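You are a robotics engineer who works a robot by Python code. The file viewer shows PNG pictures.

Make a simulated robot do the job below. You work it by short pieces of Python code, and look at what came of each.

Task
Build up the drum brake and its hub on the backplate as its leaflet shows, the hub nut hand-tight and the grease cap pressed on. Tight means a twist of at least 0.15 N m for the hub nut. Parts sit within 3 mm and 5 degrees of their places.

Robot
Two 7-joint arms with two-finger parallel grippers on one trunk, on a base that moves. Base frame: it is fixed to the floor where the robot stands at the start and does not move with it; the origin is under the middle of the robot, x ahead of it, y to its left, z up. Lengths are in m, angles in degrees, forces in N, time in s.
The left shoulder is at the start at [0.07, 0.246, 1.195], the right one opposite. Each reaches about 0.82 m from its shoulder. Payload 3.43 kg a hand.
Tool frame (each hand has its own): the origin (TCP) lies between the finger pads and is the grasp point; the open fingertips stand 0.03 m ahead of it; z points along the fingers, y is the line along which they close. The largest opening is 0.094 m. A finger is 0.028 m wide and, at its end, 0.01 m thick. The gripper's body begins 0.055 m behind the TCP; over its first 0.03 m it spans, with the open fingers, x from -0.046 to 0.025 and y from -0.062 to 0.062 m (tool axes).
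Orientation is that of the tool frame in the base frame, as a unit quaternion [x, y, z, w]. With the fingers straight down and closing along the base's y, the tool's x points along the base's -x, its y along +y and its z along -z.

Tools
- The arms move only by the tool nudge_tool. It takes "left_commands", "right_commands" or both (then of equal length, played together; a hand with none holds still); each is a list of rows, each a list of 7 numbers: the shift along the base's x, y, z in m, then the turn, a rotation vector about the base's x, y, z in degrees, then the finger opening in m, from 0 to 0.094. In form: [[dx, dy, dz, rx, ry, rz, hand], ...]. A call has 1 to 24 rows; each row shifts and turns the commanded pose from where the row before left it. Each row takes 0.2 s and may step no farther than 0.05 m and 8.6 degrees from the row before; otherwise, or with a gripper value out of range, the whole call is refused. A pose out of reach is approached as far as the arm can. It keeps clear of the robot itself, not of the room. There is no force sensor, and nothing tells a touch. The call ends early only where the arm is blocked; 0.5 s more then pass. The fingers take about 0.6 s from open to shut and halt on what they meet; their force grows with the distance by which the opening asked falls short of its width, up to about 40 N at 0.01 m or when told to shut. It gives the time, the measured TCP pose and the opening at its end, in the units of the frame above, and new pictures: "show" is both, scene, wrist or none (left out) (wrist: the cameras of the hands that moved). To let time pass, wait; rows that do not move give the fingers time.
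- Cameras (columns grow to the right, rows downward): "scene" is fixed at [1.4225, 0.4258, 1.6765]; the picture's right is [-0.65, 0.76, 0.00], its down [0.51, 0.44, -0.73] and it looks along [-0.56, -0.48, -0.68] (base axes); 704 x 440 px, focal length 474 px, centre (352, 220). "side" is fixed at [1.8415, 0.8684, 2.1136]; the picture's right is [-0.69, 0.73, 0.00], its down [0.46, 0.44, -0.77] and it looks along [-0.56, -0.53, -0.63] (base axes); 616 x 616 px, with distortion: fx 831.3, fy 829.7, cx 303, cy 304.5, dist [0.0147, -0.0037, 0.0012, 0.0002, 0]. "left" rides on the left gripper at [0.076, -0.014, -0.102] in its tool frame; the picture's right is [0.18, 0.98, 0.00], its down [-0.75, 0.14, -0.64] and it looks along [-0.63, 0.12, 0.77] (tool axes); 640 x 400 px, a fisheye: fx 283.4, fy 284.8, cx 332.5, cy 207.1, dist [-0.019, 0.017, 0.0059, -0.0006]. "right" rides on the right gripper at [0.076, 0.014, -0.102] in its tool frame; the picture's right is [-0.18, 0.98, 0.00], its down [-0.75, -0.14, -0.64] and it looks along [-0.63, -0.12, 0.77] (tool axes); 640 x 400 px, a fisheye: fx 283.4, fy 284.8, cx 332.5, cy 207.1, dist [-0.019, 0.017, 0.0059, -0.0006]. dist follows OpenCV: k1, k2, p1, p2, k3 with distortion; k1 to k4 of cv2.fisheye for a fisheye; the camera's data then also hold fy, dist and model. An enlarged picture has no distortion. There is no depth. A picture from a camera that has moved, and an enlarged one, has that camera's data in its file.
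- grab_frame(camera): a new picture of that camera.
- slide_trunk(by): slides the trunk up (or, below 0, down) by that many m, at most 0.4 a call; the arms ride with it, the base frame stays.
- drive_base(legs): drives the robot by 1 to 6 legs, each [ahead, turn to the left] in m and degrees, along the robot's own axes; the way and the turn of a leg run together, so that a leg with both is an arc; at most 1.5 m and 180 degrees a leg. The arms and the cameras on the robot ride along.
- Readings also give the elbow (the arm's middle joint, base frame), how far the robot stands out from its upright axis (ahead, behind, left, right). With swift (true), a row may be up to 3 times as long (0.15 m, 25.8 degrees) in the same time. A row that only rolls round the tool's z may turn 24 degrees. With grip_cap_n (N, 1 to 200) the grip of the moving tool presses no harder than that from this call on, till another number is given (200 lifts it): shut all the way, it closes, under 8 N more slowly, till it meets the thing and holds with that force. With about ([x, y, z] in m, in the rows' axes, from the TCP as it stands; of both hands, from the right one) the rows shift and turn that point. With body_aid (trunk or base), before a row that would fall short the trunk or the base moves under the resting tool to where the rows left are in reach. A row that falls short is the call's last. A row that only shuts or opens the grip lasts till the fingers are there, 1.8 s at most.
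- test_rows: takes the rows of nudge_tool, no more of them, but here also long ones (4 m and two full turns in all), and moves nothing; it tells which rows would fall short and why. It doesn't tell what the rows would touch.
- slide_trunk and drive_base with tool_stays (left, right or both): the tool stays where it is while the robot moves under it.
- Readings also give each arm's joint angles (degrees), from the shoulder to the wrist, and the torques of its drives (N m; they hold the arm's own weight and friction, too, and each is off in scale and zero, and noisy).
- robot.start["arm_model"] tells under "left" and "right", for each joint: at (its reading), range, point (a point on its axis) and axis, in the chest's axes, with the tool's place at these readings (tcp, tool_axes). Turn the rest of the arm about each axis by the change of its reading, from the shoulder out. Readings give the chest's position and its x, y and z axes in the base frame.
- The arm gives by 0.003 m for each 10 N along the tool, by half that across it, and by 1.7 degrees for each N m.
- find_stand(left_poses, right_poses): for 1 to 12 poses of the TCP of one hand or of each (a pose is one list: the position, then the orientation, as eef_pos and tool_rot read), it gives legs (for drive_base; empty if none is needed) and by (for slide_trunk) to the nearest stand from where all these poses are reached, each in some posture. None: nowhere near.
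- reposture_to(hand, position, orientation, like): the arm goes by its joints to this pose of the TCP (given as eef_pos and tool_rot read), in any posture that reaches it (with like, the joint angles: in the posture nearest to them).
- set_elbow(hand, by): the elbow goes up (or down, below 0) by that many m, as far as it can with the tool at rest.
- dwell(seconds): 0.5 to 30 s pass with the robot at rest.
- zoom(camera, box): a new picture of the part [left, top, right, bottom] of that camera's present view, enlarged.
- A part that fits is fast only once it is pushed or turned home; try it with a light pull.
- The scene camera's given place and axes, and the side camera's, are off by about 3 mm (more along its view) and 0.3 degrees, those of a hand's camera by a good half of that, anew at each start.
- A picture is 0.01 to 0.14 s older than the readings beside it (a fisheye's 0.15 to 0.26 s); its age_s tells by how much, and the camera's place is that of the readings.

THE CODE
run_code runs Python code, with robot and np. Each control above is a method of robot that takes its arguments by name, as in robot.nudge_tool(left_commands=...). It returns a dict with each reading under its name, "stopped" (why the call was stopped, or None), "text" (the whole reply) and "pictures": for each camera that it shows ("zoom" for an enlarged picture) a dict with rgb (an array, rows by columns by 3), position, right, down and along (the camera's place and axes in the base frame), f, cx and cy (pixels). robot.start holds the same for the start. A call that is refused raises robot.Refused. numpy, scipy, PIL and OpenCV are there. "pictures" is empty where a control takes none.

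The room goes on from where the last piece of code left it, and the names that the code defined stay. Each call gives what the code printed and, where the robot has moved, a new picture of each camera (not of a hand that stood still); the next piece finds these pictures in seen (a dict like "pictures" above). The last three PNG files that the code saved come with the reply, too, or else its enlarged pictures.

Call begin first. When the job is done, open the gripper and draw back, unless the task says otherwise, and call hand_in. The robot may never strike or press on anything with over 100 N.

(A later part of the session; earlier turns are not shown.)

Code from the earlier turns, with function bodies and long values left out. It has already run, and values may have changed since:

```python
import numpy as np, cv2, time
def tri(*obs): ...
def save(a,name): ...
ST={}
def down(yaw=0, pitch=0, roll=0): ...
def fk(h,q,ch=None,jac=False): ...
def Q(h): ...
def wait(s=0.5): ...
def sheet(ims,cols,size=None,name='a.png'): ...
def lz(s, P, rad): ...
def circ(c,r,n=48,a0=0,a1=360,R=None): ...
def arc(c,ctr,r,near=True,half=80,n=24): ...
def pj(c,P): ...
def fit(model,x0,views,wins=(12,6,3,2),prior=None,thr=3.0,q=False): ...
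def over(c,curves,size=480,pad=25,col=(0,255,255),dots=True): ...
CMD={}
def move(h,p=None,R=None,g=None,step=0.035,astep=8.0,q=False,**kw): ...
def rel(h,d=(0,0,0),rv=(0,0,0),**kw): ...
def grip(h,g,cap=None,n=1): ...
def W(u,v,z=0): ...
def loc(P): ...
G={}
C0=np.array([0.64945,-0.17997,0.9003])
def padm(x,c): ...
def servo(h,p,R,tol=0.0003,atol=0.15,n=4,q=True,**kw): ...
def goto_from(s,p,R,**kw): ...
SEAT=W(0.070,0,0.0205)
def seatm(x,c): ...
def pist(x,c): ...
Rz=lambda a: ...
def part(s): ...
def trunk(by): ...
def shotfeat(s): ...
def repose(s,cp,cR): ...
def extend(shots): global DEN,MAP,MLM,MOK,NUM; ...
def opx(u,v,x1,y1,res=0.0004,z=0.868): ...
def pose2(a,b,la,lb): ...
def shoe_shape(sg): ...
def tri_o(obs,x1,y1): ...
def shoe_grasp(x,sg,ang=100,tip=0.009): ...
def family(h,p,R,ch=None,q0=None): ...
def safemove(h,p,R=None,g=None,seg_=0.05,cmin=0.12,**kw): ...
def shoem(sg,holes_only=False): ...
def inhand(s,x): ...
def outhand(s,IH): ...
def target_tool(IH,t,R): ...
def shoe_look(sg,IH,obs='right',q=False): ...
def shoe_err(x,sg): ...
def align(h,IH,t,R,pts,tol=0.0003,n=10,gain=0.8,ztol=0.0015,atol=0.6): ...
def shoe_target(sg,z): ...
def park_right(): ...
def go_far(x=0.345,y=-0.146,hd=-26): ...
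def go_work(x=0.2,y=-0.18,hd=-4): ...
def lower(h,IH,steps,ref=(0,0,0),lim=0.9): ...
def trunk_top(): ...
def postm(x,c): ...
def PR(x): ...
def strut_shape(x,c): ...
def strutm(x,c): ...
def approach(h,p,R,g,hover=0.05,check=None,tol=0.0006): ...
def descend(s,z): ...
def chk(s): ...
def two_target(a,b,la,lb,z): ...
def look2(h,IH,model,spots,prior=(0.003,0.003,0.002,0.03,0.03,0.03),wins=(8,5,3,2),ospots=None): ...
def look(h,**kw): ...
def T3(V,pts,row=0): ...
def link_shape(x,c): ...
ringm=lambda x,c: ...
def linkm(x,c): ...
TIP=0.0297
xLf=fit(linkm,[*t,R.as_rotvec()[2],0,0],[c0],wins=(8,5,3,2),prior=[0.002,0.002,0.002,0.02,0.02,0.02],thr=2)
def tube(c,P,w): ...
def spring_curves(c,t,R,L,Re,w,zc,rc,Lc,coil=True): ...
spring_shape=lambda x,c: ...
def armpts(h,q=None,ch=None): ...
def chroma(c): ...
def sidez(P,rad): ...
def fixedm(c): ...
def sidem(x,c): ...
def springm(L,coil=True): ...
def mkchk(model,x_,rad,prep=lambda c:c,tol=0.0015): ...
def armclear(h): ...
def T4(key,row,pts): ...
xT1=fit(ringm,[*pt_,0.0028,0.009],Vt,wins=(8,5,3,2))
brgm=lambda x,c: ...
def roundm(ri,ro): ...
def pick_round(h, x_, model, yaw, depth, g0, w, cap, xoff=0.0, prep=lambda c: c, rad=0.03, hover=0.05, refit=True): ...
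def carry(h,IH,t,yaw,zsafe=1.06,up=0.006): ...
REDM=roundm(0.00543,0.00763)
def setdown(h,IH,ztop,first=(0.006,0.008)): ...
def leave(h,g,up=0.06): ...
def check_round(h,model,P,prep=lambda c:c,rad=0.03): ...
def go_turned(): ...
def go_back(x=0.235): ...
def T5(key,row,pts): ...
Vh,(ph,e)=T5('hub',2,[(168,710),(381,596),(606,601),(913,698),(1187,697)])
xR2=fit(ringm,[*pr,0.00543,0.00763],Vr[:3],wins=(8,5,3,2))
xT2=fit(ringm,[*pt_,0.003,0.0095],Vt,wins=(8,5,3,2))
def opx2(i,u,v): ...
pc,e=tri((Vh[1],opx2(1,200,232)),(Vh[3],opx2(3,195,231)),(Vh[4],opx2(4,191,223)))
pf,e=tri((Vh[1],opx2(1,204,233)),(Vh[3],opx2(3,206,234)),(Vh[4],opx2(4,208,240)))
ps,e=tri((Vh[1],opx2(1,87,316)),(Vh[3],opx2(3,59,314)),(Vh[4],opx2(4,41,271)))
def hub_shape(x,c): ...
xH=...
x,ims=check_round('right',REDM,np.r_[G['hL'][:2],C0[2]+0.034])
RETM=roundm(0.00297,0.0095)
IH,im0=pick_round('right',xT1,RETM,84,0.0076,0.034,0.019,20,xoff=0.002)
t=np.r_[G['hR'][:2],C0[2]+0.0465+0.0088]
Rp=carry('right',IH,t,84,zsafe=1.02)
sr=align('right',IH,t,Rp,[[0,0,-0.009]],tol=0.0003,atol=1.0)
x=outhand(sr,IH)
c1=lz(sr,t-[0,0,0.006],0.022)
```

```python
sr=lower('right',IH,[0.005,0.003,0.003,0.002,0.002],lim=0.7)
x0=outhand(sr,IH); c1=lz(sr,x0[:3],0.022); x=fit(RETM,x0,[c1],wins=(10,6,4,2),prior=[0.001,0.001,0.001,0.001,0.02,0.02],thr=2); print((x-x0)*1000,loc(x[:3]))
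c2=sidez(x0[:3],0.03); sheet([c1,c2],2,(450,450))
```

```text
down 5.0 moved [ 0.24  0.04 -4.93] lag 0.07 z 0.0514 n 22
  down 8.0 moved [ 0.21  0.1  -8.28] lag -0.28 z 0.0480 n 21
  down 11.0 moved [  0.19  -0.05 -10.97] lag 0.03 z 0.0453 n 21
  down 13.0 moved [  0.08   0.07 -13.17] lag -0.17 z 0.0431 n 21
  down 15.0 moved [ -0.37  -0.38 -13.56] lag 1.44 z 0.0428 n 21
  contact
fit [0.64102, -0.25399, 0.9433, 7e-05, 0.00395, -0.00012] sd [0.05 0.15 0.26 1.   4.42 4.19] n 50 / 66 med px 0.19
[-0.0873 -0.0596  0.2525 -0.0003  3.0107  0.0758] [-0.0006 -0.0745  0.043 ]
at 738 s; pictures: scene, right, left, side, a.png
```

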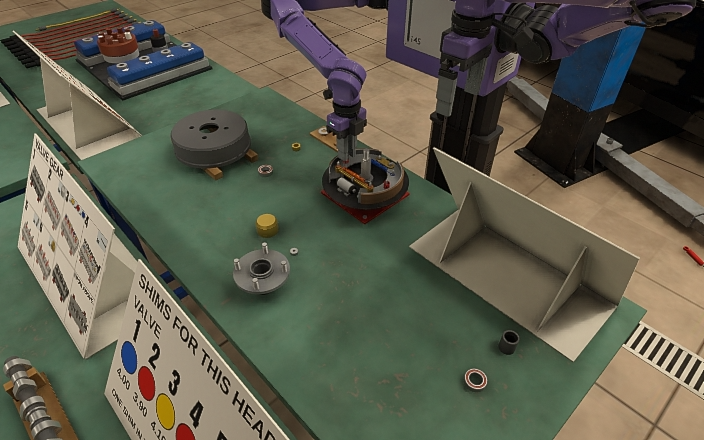

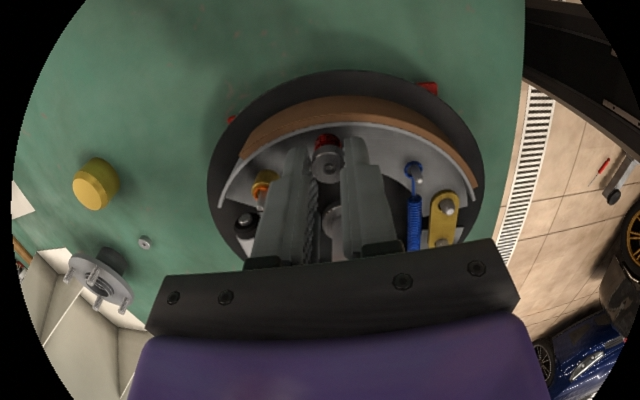

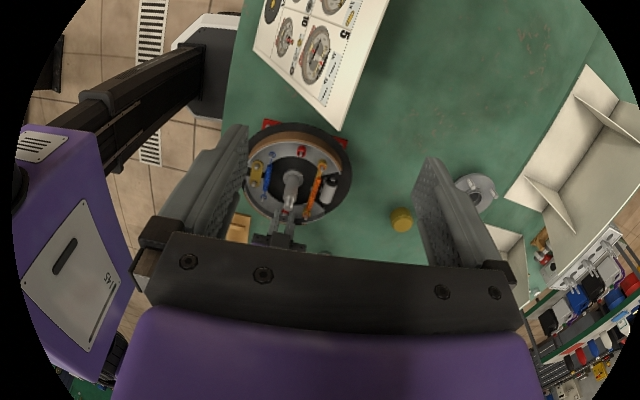

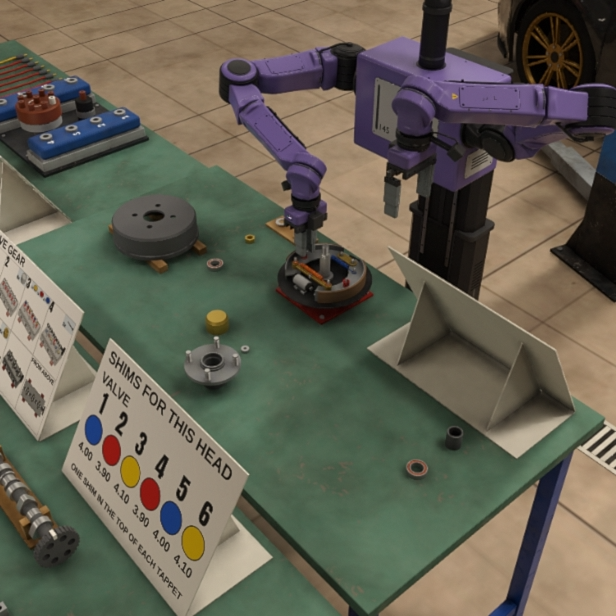

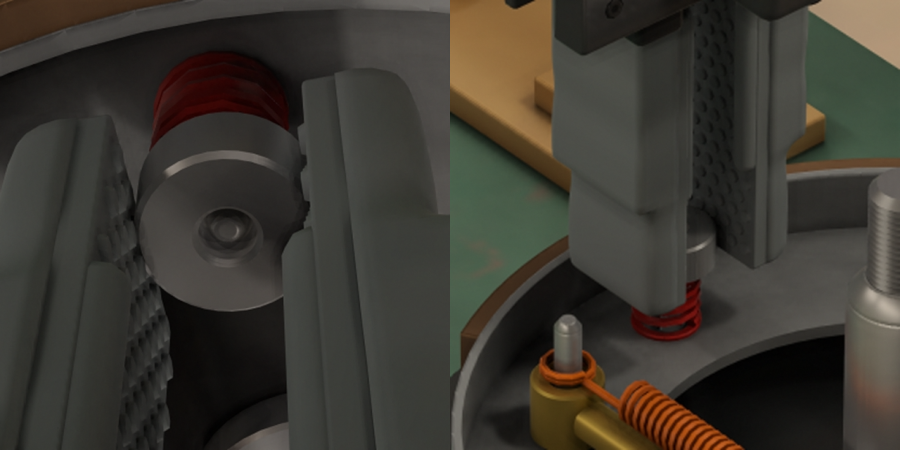

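```python
def probe(h,IH,model,dz,rad=0.022,prep=lambda c:c):
    trunk(dz); s=look(h,q=True); x0=outhand(s,IH); c=prep(lz(s,x0[:3],rad)); x=fit(model,x0,[c],wins=(10,6,4,2),prior=[0.0003,0.0003,0.003,0.001,0.01,0.01],thr=2,q=True)
    print('  dz %.1f: hand-borne z %.4f, seen z %.4f'%(dz*1000,x0[2]-C0[2],x[2]-C0[2]),'xy',loc(x[:3])[:2],'torq',ST[h+'_joint torques'][:4]); return s,c
for dz in (-0.0015,-0.0015,0.003,0.0015,0.0015): s,c=probe('right',IH,RETM,dz)
save(cv2.resize(c['rgb'],(400,400)),'a.png')
```

```text
dz -1.5: hand-borne z 0.0428, seen z 0.0430 xy [-0.0006 -0.0745] torq [11.16, -0.86, 6.82, -0.02]
  dz -1.5: hand-borne z 0.0428, seen z 0.0432 xy [-0.0006 -0.0745] torq [10.58, -0.94, 6.12, -0.01]
  dz 3.0: hand-borne z 0.0427, seen z 0.0431 xy [-0.0005 -0.0745] torq [12.48, -0.37, 8.17, -0.26]
  dz 1.5: hand-borne z 0.0428, seen z 0.0432 xy [-0.0005 -0.0746] torq [13.36, -0.26, 9.03, -0.1]
  dz 1.5: hand-borne z 0.0428, seen z 0.0430 xy [-0.0005 -0.0744] torq [14.88, -0.16, 10.61, -0.18]
at 743 s; pictures: scene, side, a.png
```

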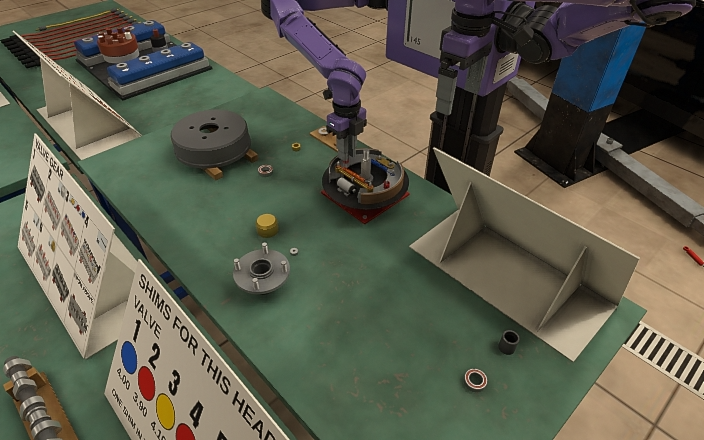

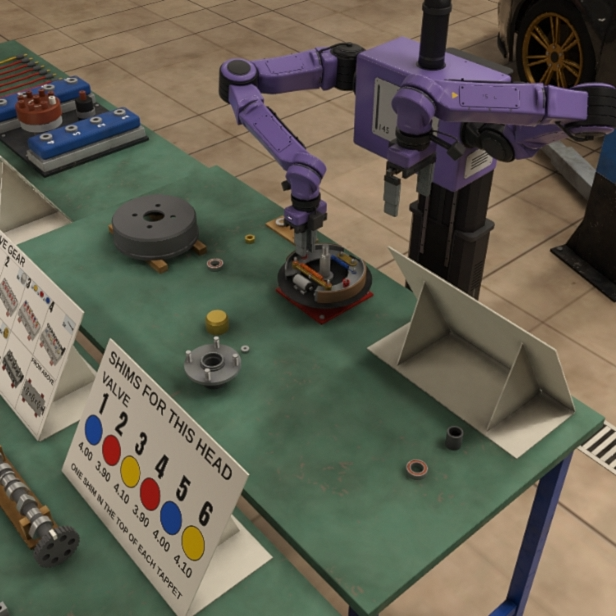

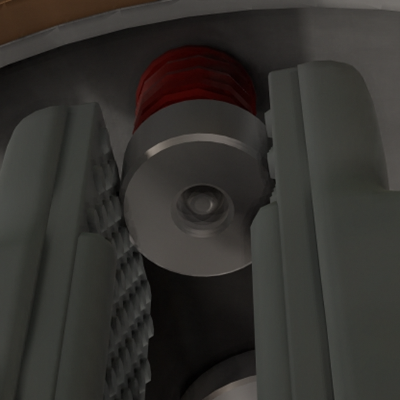

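```python
s,c=probe('right',IH,RETM,0.0015)
print(ST['trunk travel left (down, up)'])
```

```text
dz 1.5: hand-borne z 0.0428, seen z 0.0433 xy [-0.0005 -0.0746] torq [15.69, 0.05, 11.36, -0.24]
[-0.825, 0.015]
at 744 s; pictures: scene, side
```

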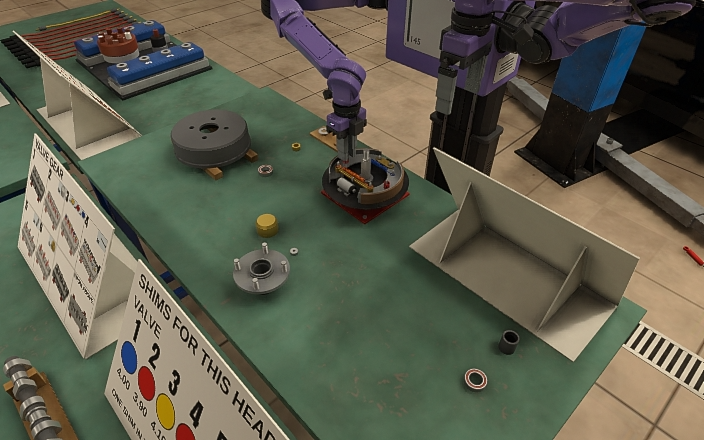

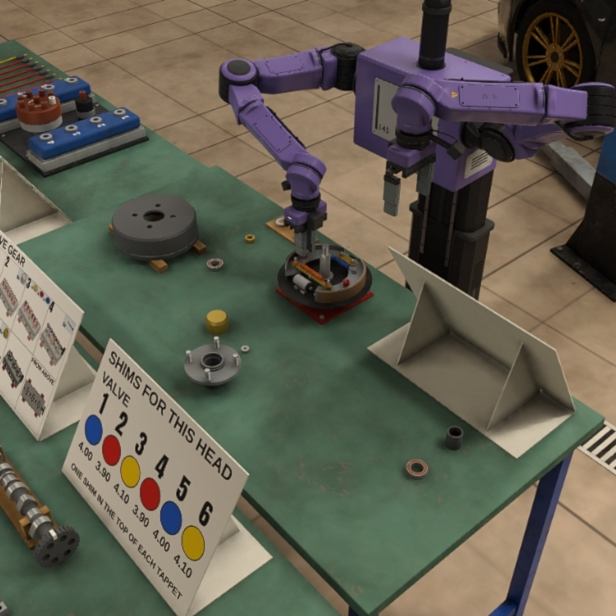

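```python
trunk(-0.003)
leave('right',0.025)
x,ims=check_round('right',RETM,np.r_[G['hR'][:2],C0[2]+0.0427])
CK=[]
for p,R in [([0.60,-0.27,1.03],down(70,22)),([0.56,-0.22,1.05],down(20,18)),([0.72,-0.25,1.04],down(130,25))]:
    move('right',p,R); s=look('right'); s['f']=dict(lk=lz(s,W(-0.072,0,0.022),0.04),o1=lz(s,W(0.0425,-0.0585,0.034),0.02),o2=lz(s,W(0.0425,0.0585,0.034),0.02),oc=lz(s,W(0.0425,0,0.034),0.03)); CK.append(s)
xLf=fit(linkm,xLf,[s['f']['lk'] for s in CK[:2]],wins=(8,5,3,2),prior=[0.002,0.002,0.002,0.02,0.02,0.02],thr=2); print(loc(xLf[:3]),np.degrees(xLf[3:]))
sheet([cv2.resize(i,(330,330)) for i in ims]+[cv2.resize(c['rgb'][::-1,::-1].copy(),(330,330)) for c in (CK[0]['f']['lk'],CK[1]['f']['lk'],CK[0]['f']['o1'],CK[2]['f']['o1'],CK[2]['f']['o2'],CK[2]['f']['oc'])],4)
```

```text
right grip 0.0249
right grip 0.0938
look right n 27 tcp [ 0.642  -0.2524  1.041 ] ypr [84.01 -0.02 -0.33] corr [-0.3 -0.4  0.7] sd [0.13 0.14 0.13] res 0.23 g 0.0938
fit [0.64116, -0.25373, 0.94293, 0.0, 0.00937, 0.01192] sd [0.01 0.01 0.02 1.   3.33 3.46] n 127 / 132 med px 0.27
  off [-0.42  0.11 -0.07] tilt [0.5 0.7]
right pos [ 0.6    -0.2683  1.0294] ypr [69.8  22.07  0.21] err [ 0.   1.7 -0.6] g 0.0938 q [ 91  52  78 133 -82 -70  30] el [ 0.48 -0.66  1.26]
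look right n 19 tcp [ 0.5991 -0.2685  1.0295] ypr [69.77 21.89  0.19] corr [-0.5  0.3  0.1] sd [0.12 0.19 0.14] res 0.25 g 0.0938
right pos [ 0.5613 -0.2203  1.0494] ypr [19.84 18.08 -0.13] err [ 1.3 -0.3 -0.6] g 0.0938 q [103  29  74 136 -82 -88 114] el [ 0.55 -0.56  1.31]
look right n 34 tcp [ 0.5598 -0.2198  1.0503] ypr [19.87 18.05 -0.16] corr [-0.5  0.8  0.7] sd [0.17 0.13 0.13] res 0.32 g 0.0938
right pos [ 0.7196 -0.2508  1.0394] ypr [130.29  25.12   0.18] err [-0.4 -0.8 -0.6] g 0.0938 q [ 83  29  91  86 -41 -99 -48] el [ 0.55 -0.57  1.23]
look right n 36 tcp [ 0.72   -0.251   1.0395] ypr [130.28  25.09   0.06] corr [ 1.  -1.1 -0.6] sd [0.15 0.14 0.12] res 0.25 g 0.0938
fit [0.57813, -0.17176, 0.92214, -0.10684, 0.00389, 0.00312] sd [0.02 0.02 0.03 0.67 0.77 3.24] n 135 / 160 med px 0.40
[-0.0718  0.0006  0.0218] [-6.1216  0.2227  0.1787]
at 759 s; pictures: scene, right, left, side, a.png
```

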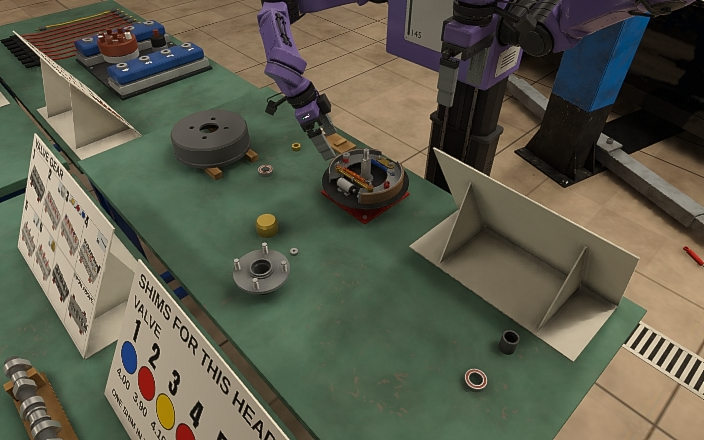

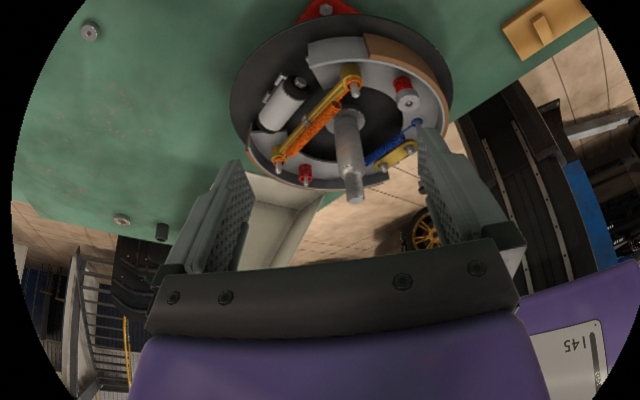

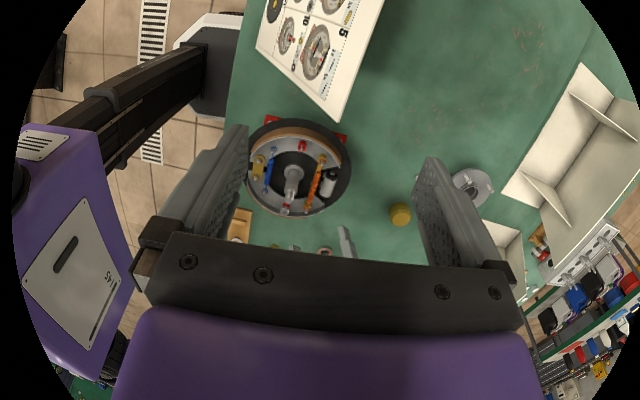

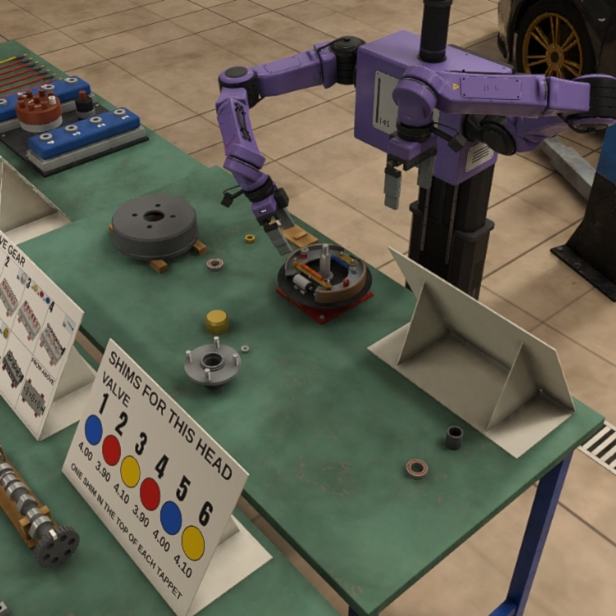

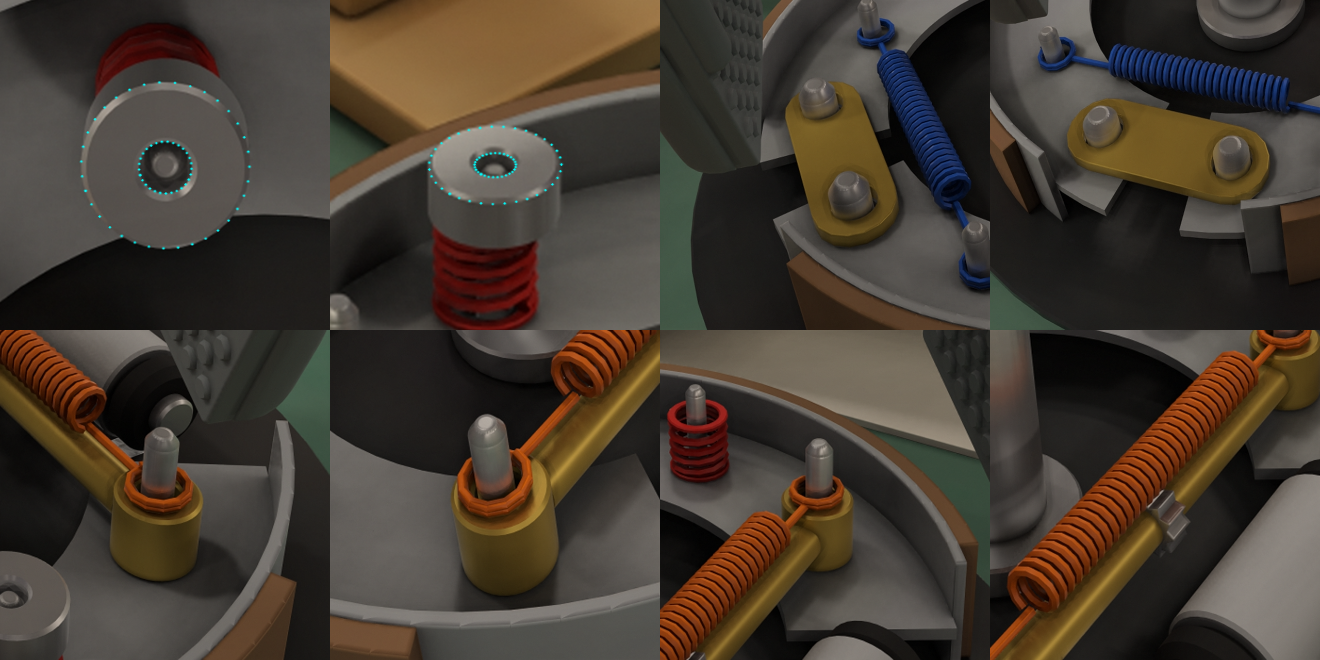

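```python
def tau(h,n=3):
    T=[]
    for i in range(n): wait(0.5); T.append(ST[h+'_joint torques'])
    return np.mean(T,0)
def force(h,t0,t1=None):
    J=fk(h,Q(h),None,True)[3]; d=(np.array(ST[h+'_joint torques']) if t1 is None else t1)-t0
    return np.linalg.lstsq(J[:3].T[:4],d[:4],rcond=None)[0]
def press(h,F,maxd,step=0.0015,ref=None):
    s=look(h,q=True); z0=s['p'][2]; t0=tau(h,2); tot=0
    while tot<maxd-1e-6:
        trunk(-step); tot+=step; s=look(h,q=True); f=force(h,t0); lag=tot-(z0-s['p'][2])
        print('   down %.1f lag %.1f tip z %.4f'%(tot*1000,lag*1000,s['p'][2]-TIP-C0[2]),'F',f.round(1))
        if -f[2]>F or lag*2500>F+8: break
    return s,lag
def tap(h,P,yaw,F,maxd=0.02):
    p=np.array(P)+[0,0,TIP]; R=down(yaw); p0=CMD[h][0]
    move(h,[p0[0],p0[1],max(p0[2],1.045)],q=True); move(h,[p[0],p[1],1.045],R,g=0.0,q=True); s=look(h,q=True)
    goto_from(s,p+[0,0,0.025],R,step=0.015,q=True); s=servo(h,p+[0,0,0.006],R,tol=0.0008,atol=1,n=4) if False else look(h,q=True)
    goto_from(s,p+[0,0,0.007],R,step=0.008,q=True); s=servo(h,p+[0,0,0.006],R,tol=0.0008,atol=1,n=4)
    trunk(-0.004); s,lag=press(h,F,maxd,0.002); c=lz(s,np.array(P),0.04); trunk_top(); rel(h,[0,0,0.05],step=0.015,q=True); return c
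move('right',[0.72,-0.22,1.05],down(90,0),q=True)
c=tap('right',W(0.0707,0,0.0325),84,20)
s=look('right'); V=[lz(s,SEAT,0.045),sidez(SEAT,0.05)]
sheet([c]+V,3,(400,400))
```

```text
servo n 25 err mm [ 0.73  0.88 -1.56] deg [-0.08  0.17  0.08]
  servo n 24 err mm [-0.21 -0.27  0.84] deg [-0.07  0.14  0.09]
  servo n 25 err mm [-0.13 -0.45  0.05] deg [ 0.24 -0.24 -0.42]
   down 2.0 lag -0.3 tip z 0.0326 F [-0.1 -0.2  0.3]
   down 4.0 lag 1.5 tip z 0.0324 F [-2.  -1.8 -2.6]
   down 6.0 lag 3.3 tip z 0.0322 F [-0.7 -0.1 -5.6]
   down 8.0 lag 5.1 tip z 0.0320 F [-1.2 -1.5 -9.6]
   down 10.0 lag 7.0 tip z 0.0319 F [  1.1   0.3 -15.2]
   down 12.0 lag 8.9 tip z 0.0318 F [  1.5   0.7 -17.2]
   down 14.0 lag 10.8 tip z 0.0317 F [ -0.   -0.4 -19.9]
   down 16.0 lag 12.7 tip z 0.0316 F [ -0.1   0.2 -25.2]
look right n 40 tcp [ 0.7188 -0.1873  1.0168] ypr [84.38 -0.26  0.24] corr [-0.3  0.1 -0. ] sd [0.11 0.12 0.09] res 0.30 g 0.0
at 787 s; pictures: scene, right, left, side, a.png
```

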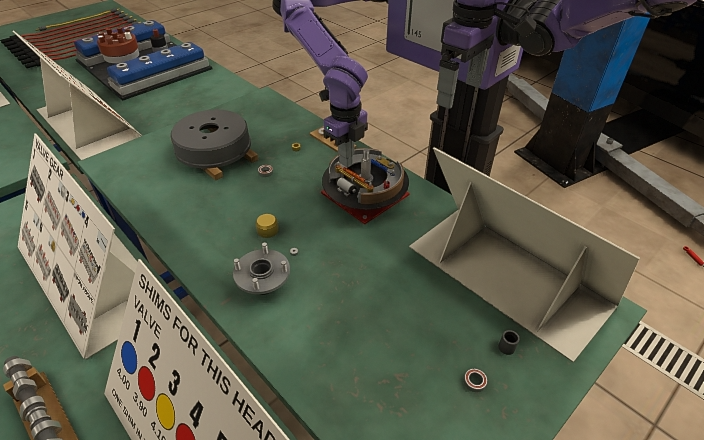

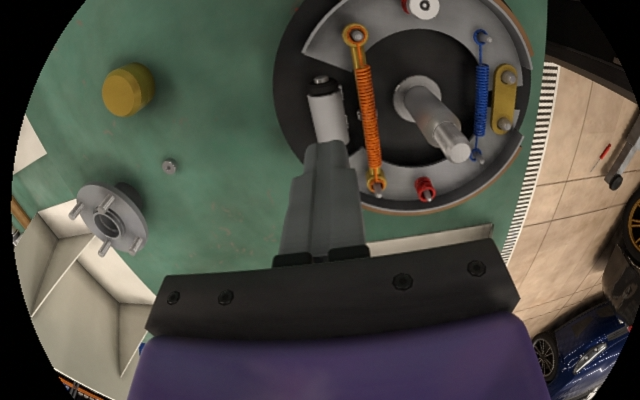

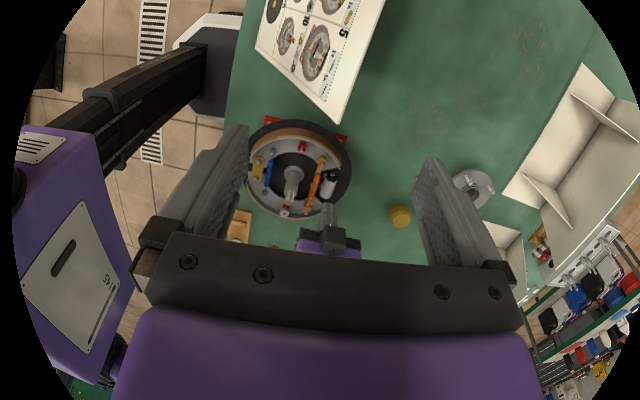

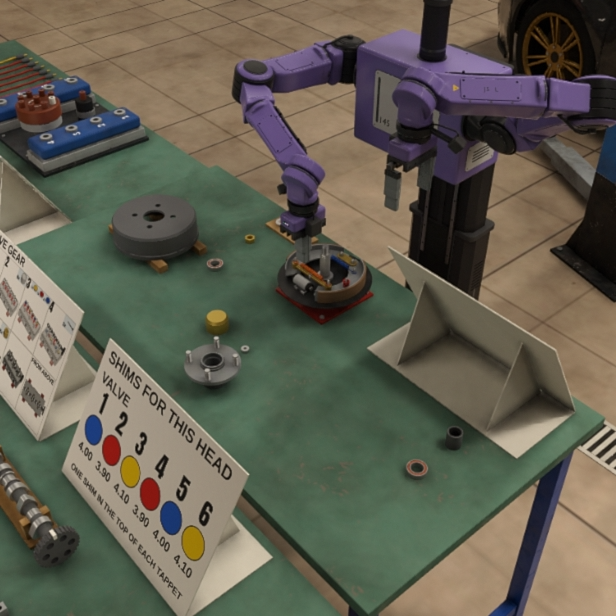

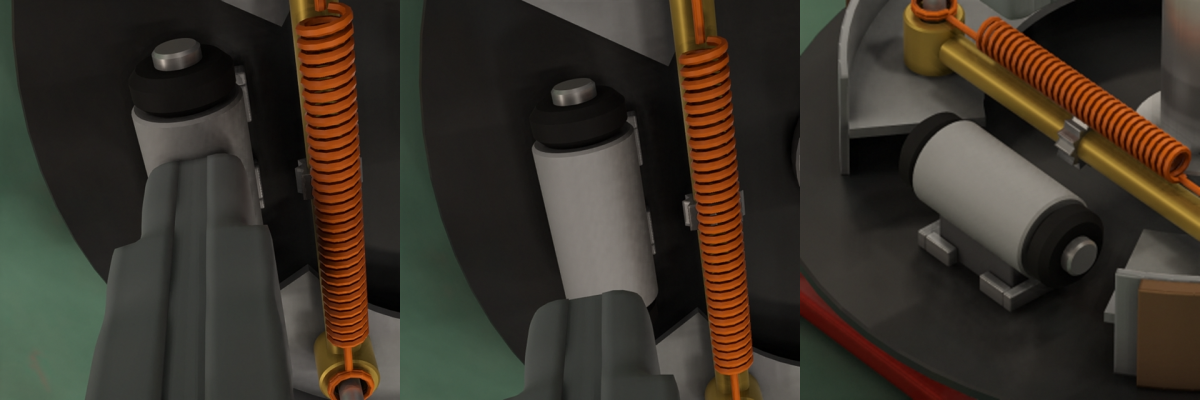

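```python
cs=[]
cs.append(tap('right',W(0.0423,-0.0005,0.0445),84,10))
cs.append(tap('right',W(-0.049,0,0.0285),84,10))
cs.append(tap('right',W(-0.0735,0.0003,0.022),174,14))
move('right',[0.60,-0.22,1.07],down(110,0),g=0.094)
s=look('right'); c=lz(s,W(0,0,0.02),0.11); sheet(cs+[c],4,(350,350))
```

```text
servo n 32 err mm [ 1.67  0.39 -1.09] deg [-0.08  0.14  0.1 ]
  servo n 30 err mm [-0.58  0.46 -0.02] deg [ 0.27 -0.28  0.1 ]
   down 2.0 lag -0.2 tip z 0.0441 F [-0.4 -0.5  0.5]
   down 4.0 lag 0.4 tip z 0.0427 F [-0.4  0.  -0.2]
   down 6.0 lag 2.4 tip z 0.0428 F [ 0.7  1.1 -4.9]
   down 8.0 lag 4.3 tip z 0.0426 F [-0.3  1.2 -8.2]
   down 10.0 lag 6.4 tip z 0.0427 F [ -0.2   1.3 -12.4]
  servo n 15 err mm [-0.72 -0.29  0.62] deg [ 0.12 -0.12  0.13]
   down 2.0 lag -0.1 tip z 0.0276 F [-0.2 -0.6  0.3]
   down 4.0 lag 1.7 tip z 0.0274 F [ 0.4  0.5 -3.3]
   down 6.0 lag 3.7 tip z 0.0274 F [ 0.5  0.6 -7.6]
   down 8.0 lag 5.6 tip z 0.0273 F [  0.2   0.7 -11.7]
  servo n 8 err mm [-0.95 -1.02 -1.07] deg [-0.35  0.07 -0.14]
  servo n 8 err mm [-0.57  1.1   0.24] deg [-0.02 -0.33  0.37]
  servo n 8 err mm [0.21 0.33 0.36] deg [ 0.02  0.35 -0.15]
   down 2.0 lag 0.2 tip z 0.0216 F [ 0.9  2.  -1.1]
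   down 4.0 lag 2.2 tip z 0.0216 F [-0.   0.4 -4.9]
   down 6.0 lag 4.3 tip z 0.0217 F [-0.2  1.1 -9.9]
   down 8.0 lag 6.3 tip z 0.0217 F [  0.3   2.1 -14.8]
right pos [ 0.5986 -0.2195  1.0644] ypr [110.11   0.41   0.01] err [-1.4  0.5 -5.6] g 0.0938 q [ 99  26  80 118 -56 -97   7] el [ 0.55 -0.55  1.3 ]
look right n 24 tcp [ 0.5987 -0.2202  1.0654] ypr [110.08   0.31  -0.04] corr [-1.  -0.5  0.2] sd [0.15 0.18 0.12] res 0.25 g 0.0938
at 842 s; pictures: scene, right, side, a.png
```

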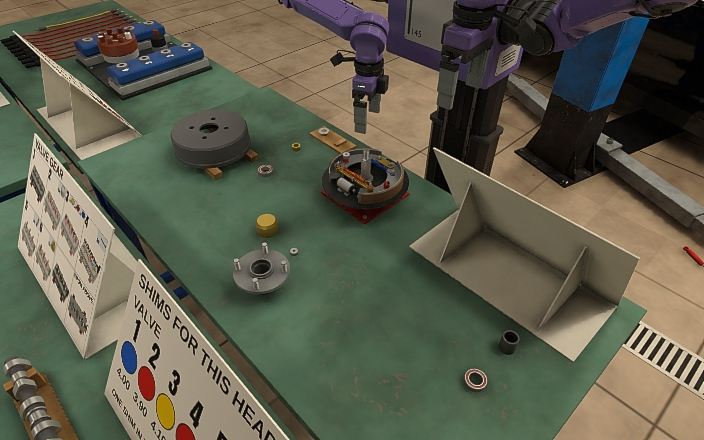

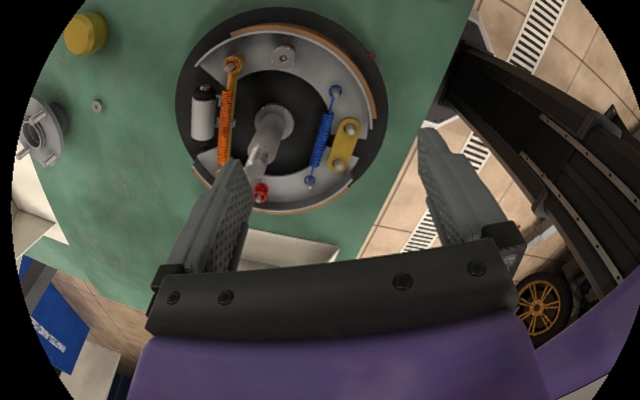

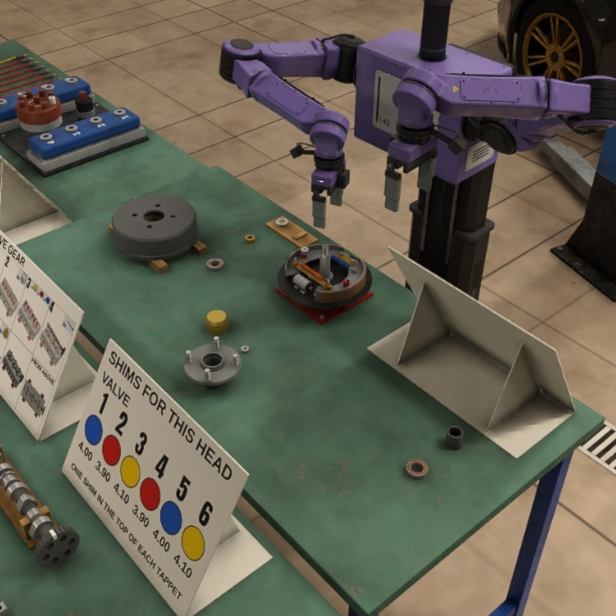

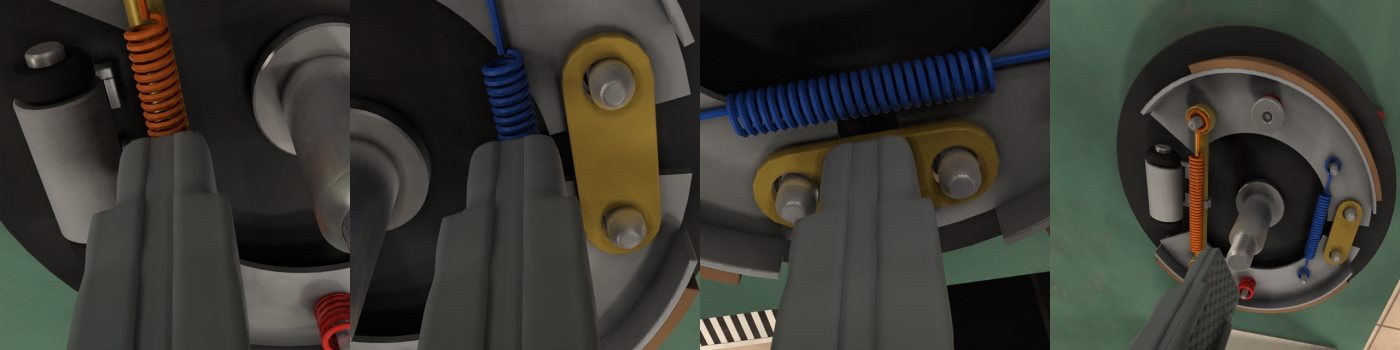

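```python
go_turned()
move('right',[0.92,-0.17,1.06],down(60,0),q=True); move('right',[0.925,-0.17,1.0],down(10,0))
IH,im0=pick_round('right',xT2,RETM,10,0.0076,0.034,0.019,20,xoff=0.0,hover=0.06)
move('right',[0.925,-0.17,1.04],step=0.025,q=True); move('right',[0.90,-0.14,1.10],down(70,0),q=True); go_back()
t=np.r_[G['hL'][:2],C0[2]+0.0465+0.0088]
move('right',[0.66,-0.30,1.10],down(84),q=True)
Rp=carry('right',IH,t,84)
trunk(-0.002)
sr=align('right',IH,t,Rp,[[0,0,-0.009]],tol=0.0003,atol=1.0)
x=outhand(sr,IH); c1=lz(sr,t-[0,0,0.006],0.022); c2=sidez(t-[0,0,0.006],0.03)
pm=[circ(G['hL'][:3],0.0013,12),circ(np.r_[G['hL'][:2],0.936],0.0025,16)]
sheet([im0,over(c1,RETM(x,c1)+pm,400,pad=80),over(c2,RETM(x,c2)+pm,400,pad=80)],3)
```

```text
drive None [0.3469, -0.1865, 44.4] chest [0.3468, -0.19, 1.2617]
right pos [ 0.9249 -0.1701  1.0026] ypr [ 9.98 -0.35 -0.08] err [-0.1 -0.1  2.6] g 0.0938 q [111  83  56 114 -65 -93  93] el [ 0.81 -0.48  1.27]
right pos [ 0.9228 -0.1681  0.9443] ypr [10.21 -0.    0.  ] err [-3.5  1.1  3. ] g 0.0341 q [106  80  52 111 -72 -81  89] el [ 0.82 -0.46  1.26]
look right n 54 tcp [ 0.9243 -0.1696  0.9435] ypr [10.18 -0.03  0.08] corr [-0.  -0.5  0.1] sd [0.1  0.06 0.06] res 0.28 g 0.0341
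  part shift [-0.01  0.06  0.25 -2.65  0.03 -0.21]
  edge share 1.00
  servo n 44 err mm [-2.32 -0.85 -1.17] deg [ 0.02 -0.06  0.26]
  servo n 43 err mm [-0.79  0.48 -0.03] deg [ 0.03 -0.06 -0.24]
  servo n 44 err mm [ 0.49 -0.98  0.1 ] deg [ 0.03 -0.06  0.26]
  servo n 44 err mm [0.46 0.36 0.16] deg [ 0.04 -0.09 -0.25]
  part shift [-0.04  0.02  0.12  3.94  0.04  0.16]
  edge share 0.98
  grasp err [0.24 0.2  0.3 ]
right grip 0.0241
right grip 0.0177
look right n 44 tcp [ 0.9262 -0.1696  0.9036] ypr [10.24  0.    0.04] corr [ 1.1  0.7 -0.5] sd [0.08 0.05 0.05] res 0.35 g 0.0177
fit [0.92731, -0.16939, 0.88184, 6e-05, 0.00188, 0.00237] sd [0.06 0.01 0.09 1.   3.81 3.02] n 52 / 66 med px 0.30
  in-hand shift [0.83 0.1  0.01 0.   0.62 4.08]
drive None [0.238, -0.1814, -4.5] chest [0.2382, -0.1793, 1.258]
right pos [ 0.657  -0.1081  1.0608] ypr [84.16  0.33 -0.15] err [-0.  -0.8  0.8] g 0.0177 q [106  -1  74  88 -47 -90  22] el [ 0.57 -0.42  1.33]
look right n 32 tcp [ 0.6573 -0.107   1.0617] ypr [84.16  0.31 -0.19] corr [0.1 1.2 0.8] sd [0.15 0.22 0.13] res 0.27 g 0.0177
  align n 28 max 1.22 [-0.29 -1.19 -3.66] [ 0.04 -0.1  -0.22]
  align n 29 max 0.85 [ 0.55  0.66 -1.11] [ 0.04 -0.08 -0.24]
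  align n 28 max 0.36 [-0.09  0.35  0.41] [ 0.02 -0.07 -0.22]
  align n 29 max 0.73 [ 0.38 -0.63  0.13] [ 0.02 -0.05 -0.24]
  align n 28 max 0.52 [-0.47 -0.2   0.17] [ 0.02 -0.04 -0.22]
  align n 28 max 0.53 [0.16 0.51 0.16] [ 0.03 -0.07 -0.25]
  align n 28 max 0.25 [-0.19  0.16  0.47] [ 0.03 -0.06 -0.22]
at 891 s; pictures: scene, right, left, side, a.png
```

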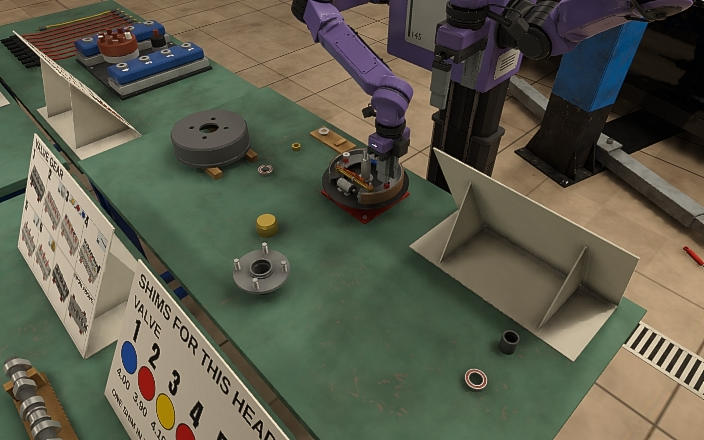

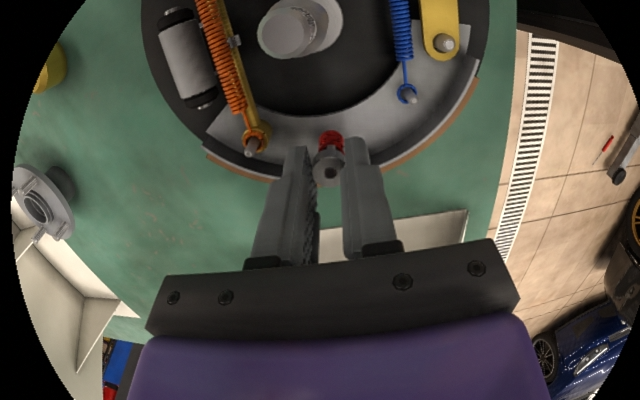

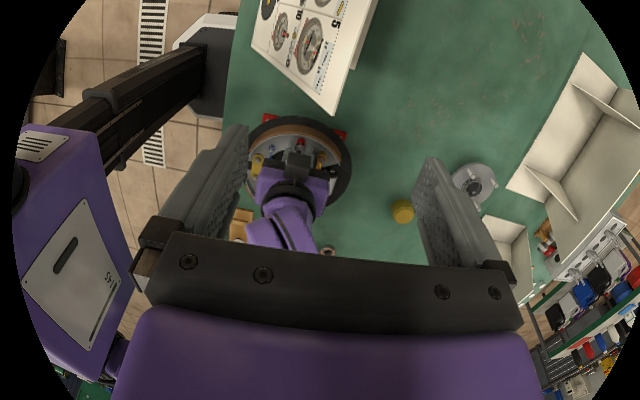

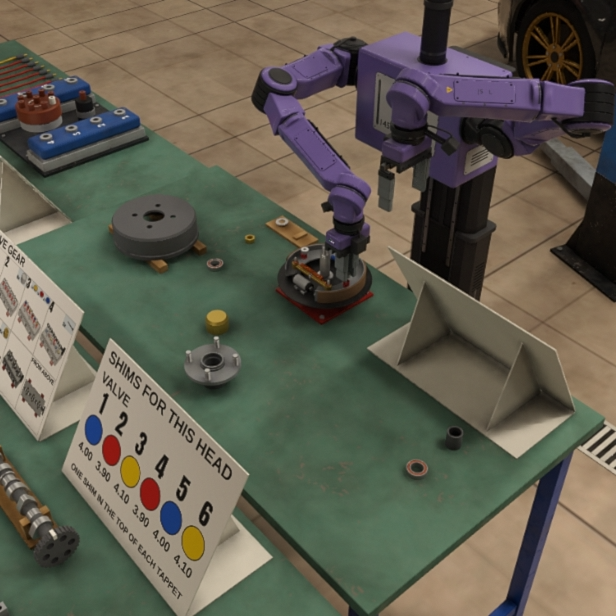

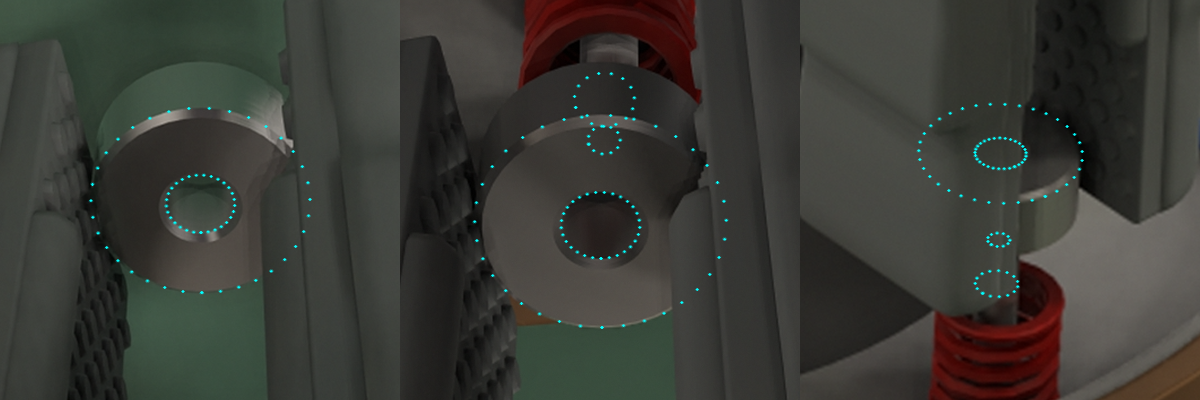

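```python
t0=tau('right',2)
sr=lower('right',IH,[0.004,0.003,0.003,0.002,0.002],lim=0.7); print(force('right',t0))
z=outhand(sr,IH)[2]-C0[2]
if z<0.044:
    for dz in (-0.002,-0.002,-0.001): s,c=probe('right',IH,RETM,dz); print(force('right',t0))
    for dz in (0.005,0.002,0.002): s,c=probe('right',IH,RETM,dz); print(force('right',t0))
else: c=lz(sr,t,0.03)
save(cv2.resize(c['rgb'],(400,400)),'a.png')
```

```text
down 4.0 moved [ 0.45  0.45 -3.75] lag 0.25 z 0.0508 n 28
  down 7.0 moved [ 0.01  0.54 -6.83] lag 0.17 z 0.0477 n 26
  down 10.0 moved [-0.27  0.55 -9.96] lag 0.04 z 0.0446 n 26
  down 12.0 moved [ -0.27   0.54 -11.99] lag 0.01 z 0.0426 n 25
  down 14.0 moved [ -0.72   0.19 -11.93] lag 2.07 z 0.0426 n 26
  contact
[ 1.6059  2.7849 -5.6932]
  dz -2.0: hand-borne z 0.0426, seen z 0.0427 xy [-0.0003  0.0743] torq [10.77, 0.22, 5.45, -0.71]
[ 0.3038  1.1462 -8.8855]
  dz -2.0: hand-borne z 0.0425, seen z 0.0429 xy [-0.0003  0.0741] torq [9.27, -0.25, 4.34, -0.23]
[ -0.2416   1.5496 -12.67  ]
  dz -1.0: hand-borne z 0.0413, seen z 0.0427 xy [-0.0004  0.0742] torq [9.33, -0.24, 4.1, -0.4]
[  0.278    1.6947 -13.2157]
  dz 5.0: hand-borne z 0.0413, seen z 0.0427 xy [-0.0004  0.0741] torq [12.58, 0.53, 7.48, -1.27]
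[ 1.0369  1.913  -3.8277]
  dz 2.0: hand-borne z 0.0413, seen z 0.0427 xy [-0.0004  0.0742] torq [14.75, 0.93, 9.36, -1.78]
[1.4073 1.7364 2.068 ]
  dz 2.0: hand-borne z 0.0451, seen z 0.0466 xy [0.     0.0747] torq [13.9, 0.76, 8.26, -1.39]
[ 0.669   0.9259 -0.1979]
at 906 s; pictures: scene, right, left, side, a.png
```

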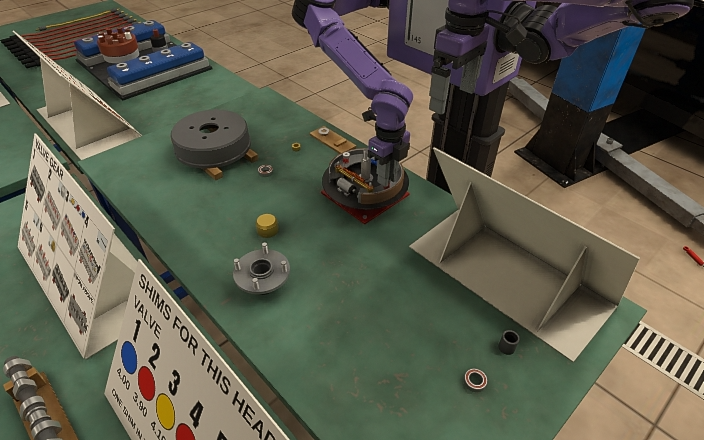

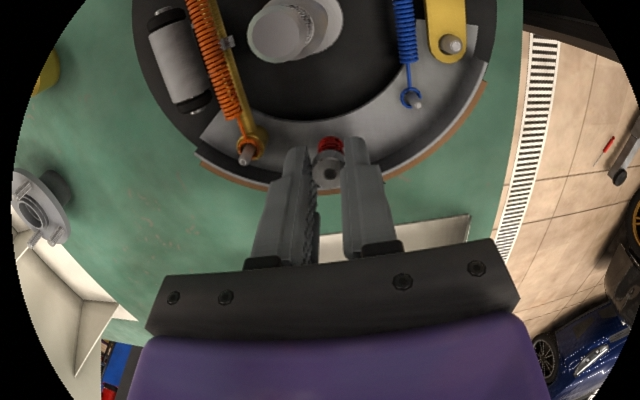

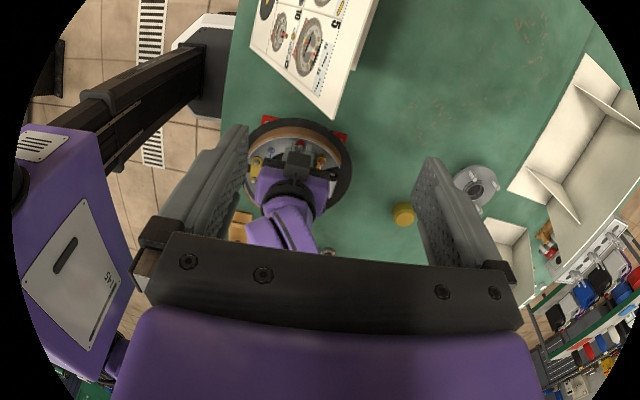

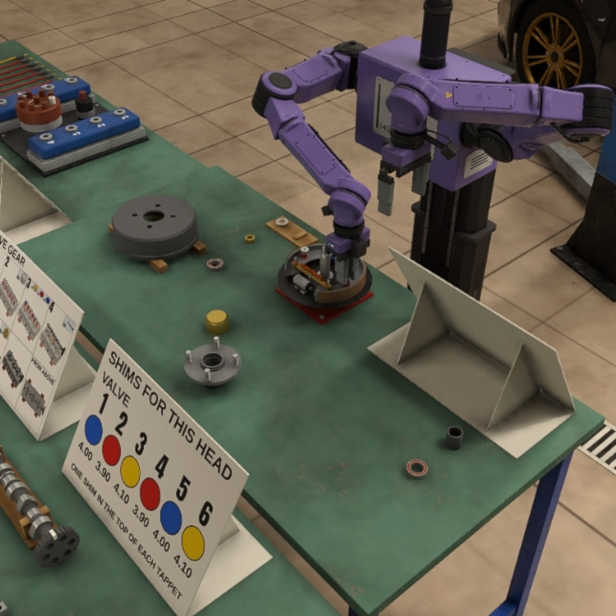

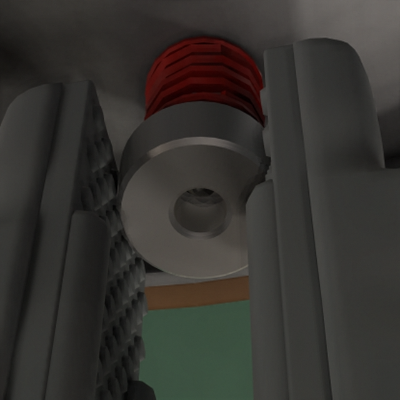

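```python
s=look('right'); x0=outhand(s,IH); c=lz(s,x0[:3],0.022); x=fit(RETM,x0,[c],wins=(10,6,4,2),prior=[0.0005,0.0005,0.003,0.001,0.02,0.02],thr=2); IH=inhand(s,x); print(IH[0],np.degrees(x[4:]))
grip('right',0.0,cap=38)
t0=tau('right',3)
for dz in (-0.002,-0.001,-0.001,-0.001,-0.002,-0.002,-0.002,-0.002,-0.002,0.008,0.002,0.001,0.001,0.001):
    s,c=probe('right',IH,RETM,dz); f=force('right',t0,tau('right',2)); print('      F',f.round(1))
    if dz>0 and (f[2]>2.5 or outhand(s,IH)[2]-C0[2]>0.0436): break
save(cv2.resize(c['rgb'],(400,400)),'a.png')
```

```text
look right n 26 tcp [ 0.6572 -0.1067  0.9671] ypr [84.24  0.07 -0.02] corr [ 0.1 -0.  -0.2] sd [0.15 0.16 0.13] res 0.26 g 0.018
fit [0.65732, -0.106, 0.94689, 1.2916, 0.00094, 0.00234] sd [0.05 0.14 0.23 1.   3.76 4.08] n 53 / 66 med px 0.19
[-0.0007 -0.      0.0202] [0.0536 0.1338]
right grip 0.0171
  dz -2.0: hand-borne z 0.0442, seen z 0.0441 xy [-0.      0.0747] torq [13.64, 0.9, 8.23, -1.39]
      F [ 0.2 -0.  -0.2]
  dz -1.0: hand-borne z 0.0430, seen z 0.0429 xy [0.0002 0.0741] torq [14.18, 1.38, 8.26, -1.91]
      F [ 0.1 -0.5  0.1]
  dz -1.0: hand-borne z 0.0426, seen z 0.0426 xy [0.0001 0.0742] torq [13.04, 0.87, 7.57, -1.05]
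      F [-0.5 -0.6 -1.9]
  dz -1.0: hand-borne z 0.0426, seen z 0.0426 xy [0.0001 0.0742] torq [12.56, 0.59, 7.19, -1.14]
      F [-0.4 -0.4 -2.9]
  dz -2.0: hand-borne z 0.0426, seen z 0.0426 xy [0.     0.0743] torq [11.18, 0.51, 6.02, -0.69]
      F [-0.4 -0.1 -6.8]
  dz -2.0: hand-borne z 0.0426, seen z 0.0426 xy [-0.0001  0.0742] torq [9.96, 0.02, 4.49, -0.44]
      F [ -0.6  -0.  -10.9]
  dz -2.0: hand-borne z 0.0425, seen z 0.0424 xy [0.     0.0745] torq [8.53, -0.16, 3.34, 0.06]
      F [ -0.8   0.1 -14.7]
  dz -2.0: hand-borne z 0.0423, seen z 0.0422 xy [-0.0001  0.0747] torq [7.3, 0.1, 1.6, -0.09]
      F [ -0.1  -0.9 -18.6]
  dz -2.0: hand-borne z 0.0425, seen z 0.0425 xy [-0.0001  0.0746] torq [5.97, -0.15, 0.15, 0.21]
      F [  0.   -0.6 -22.9]
  dz 8.0: hand-borne z 0.0427, seen z 0.0427 xy [-0.0002  0.0747] torq [11.54, 0.72, 5.93, -1.25]
      F [ 0.6 -0.5 -6.9]
  dz 2.0: hand-borne z 0.0426, seen z 0.0425 xy [0.0001 0.0743] torq [12.92, 1.7, 6.95, -1.65]
      F [ 0.6 -1.  -2.6]
  dz 1.0: hand-borne z 0.0426, seen z 0.0426 xy [0.     0.0744] torq [13.32, 0.55, 8.05, -1.51]
      F [ 0.3  0.6 -0.8]
  dz 1.0: hand-borne z 0.0435, seen z 0.0435 xy [-0.0001  0.0743] torq [13.61, 1.29, 8.33, -1.46]
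      F [ 0.6  0.3 -0.3]
  dz 1.0: hand-borne z 0.0443, seen z 0.0444 xy [-0.      0.0745] torq [13.79, 1.18, 8.42, -1.41]
      F [ 0.  -0.3  0.5]
at 939 s; pictures: scene, side, a.png
```

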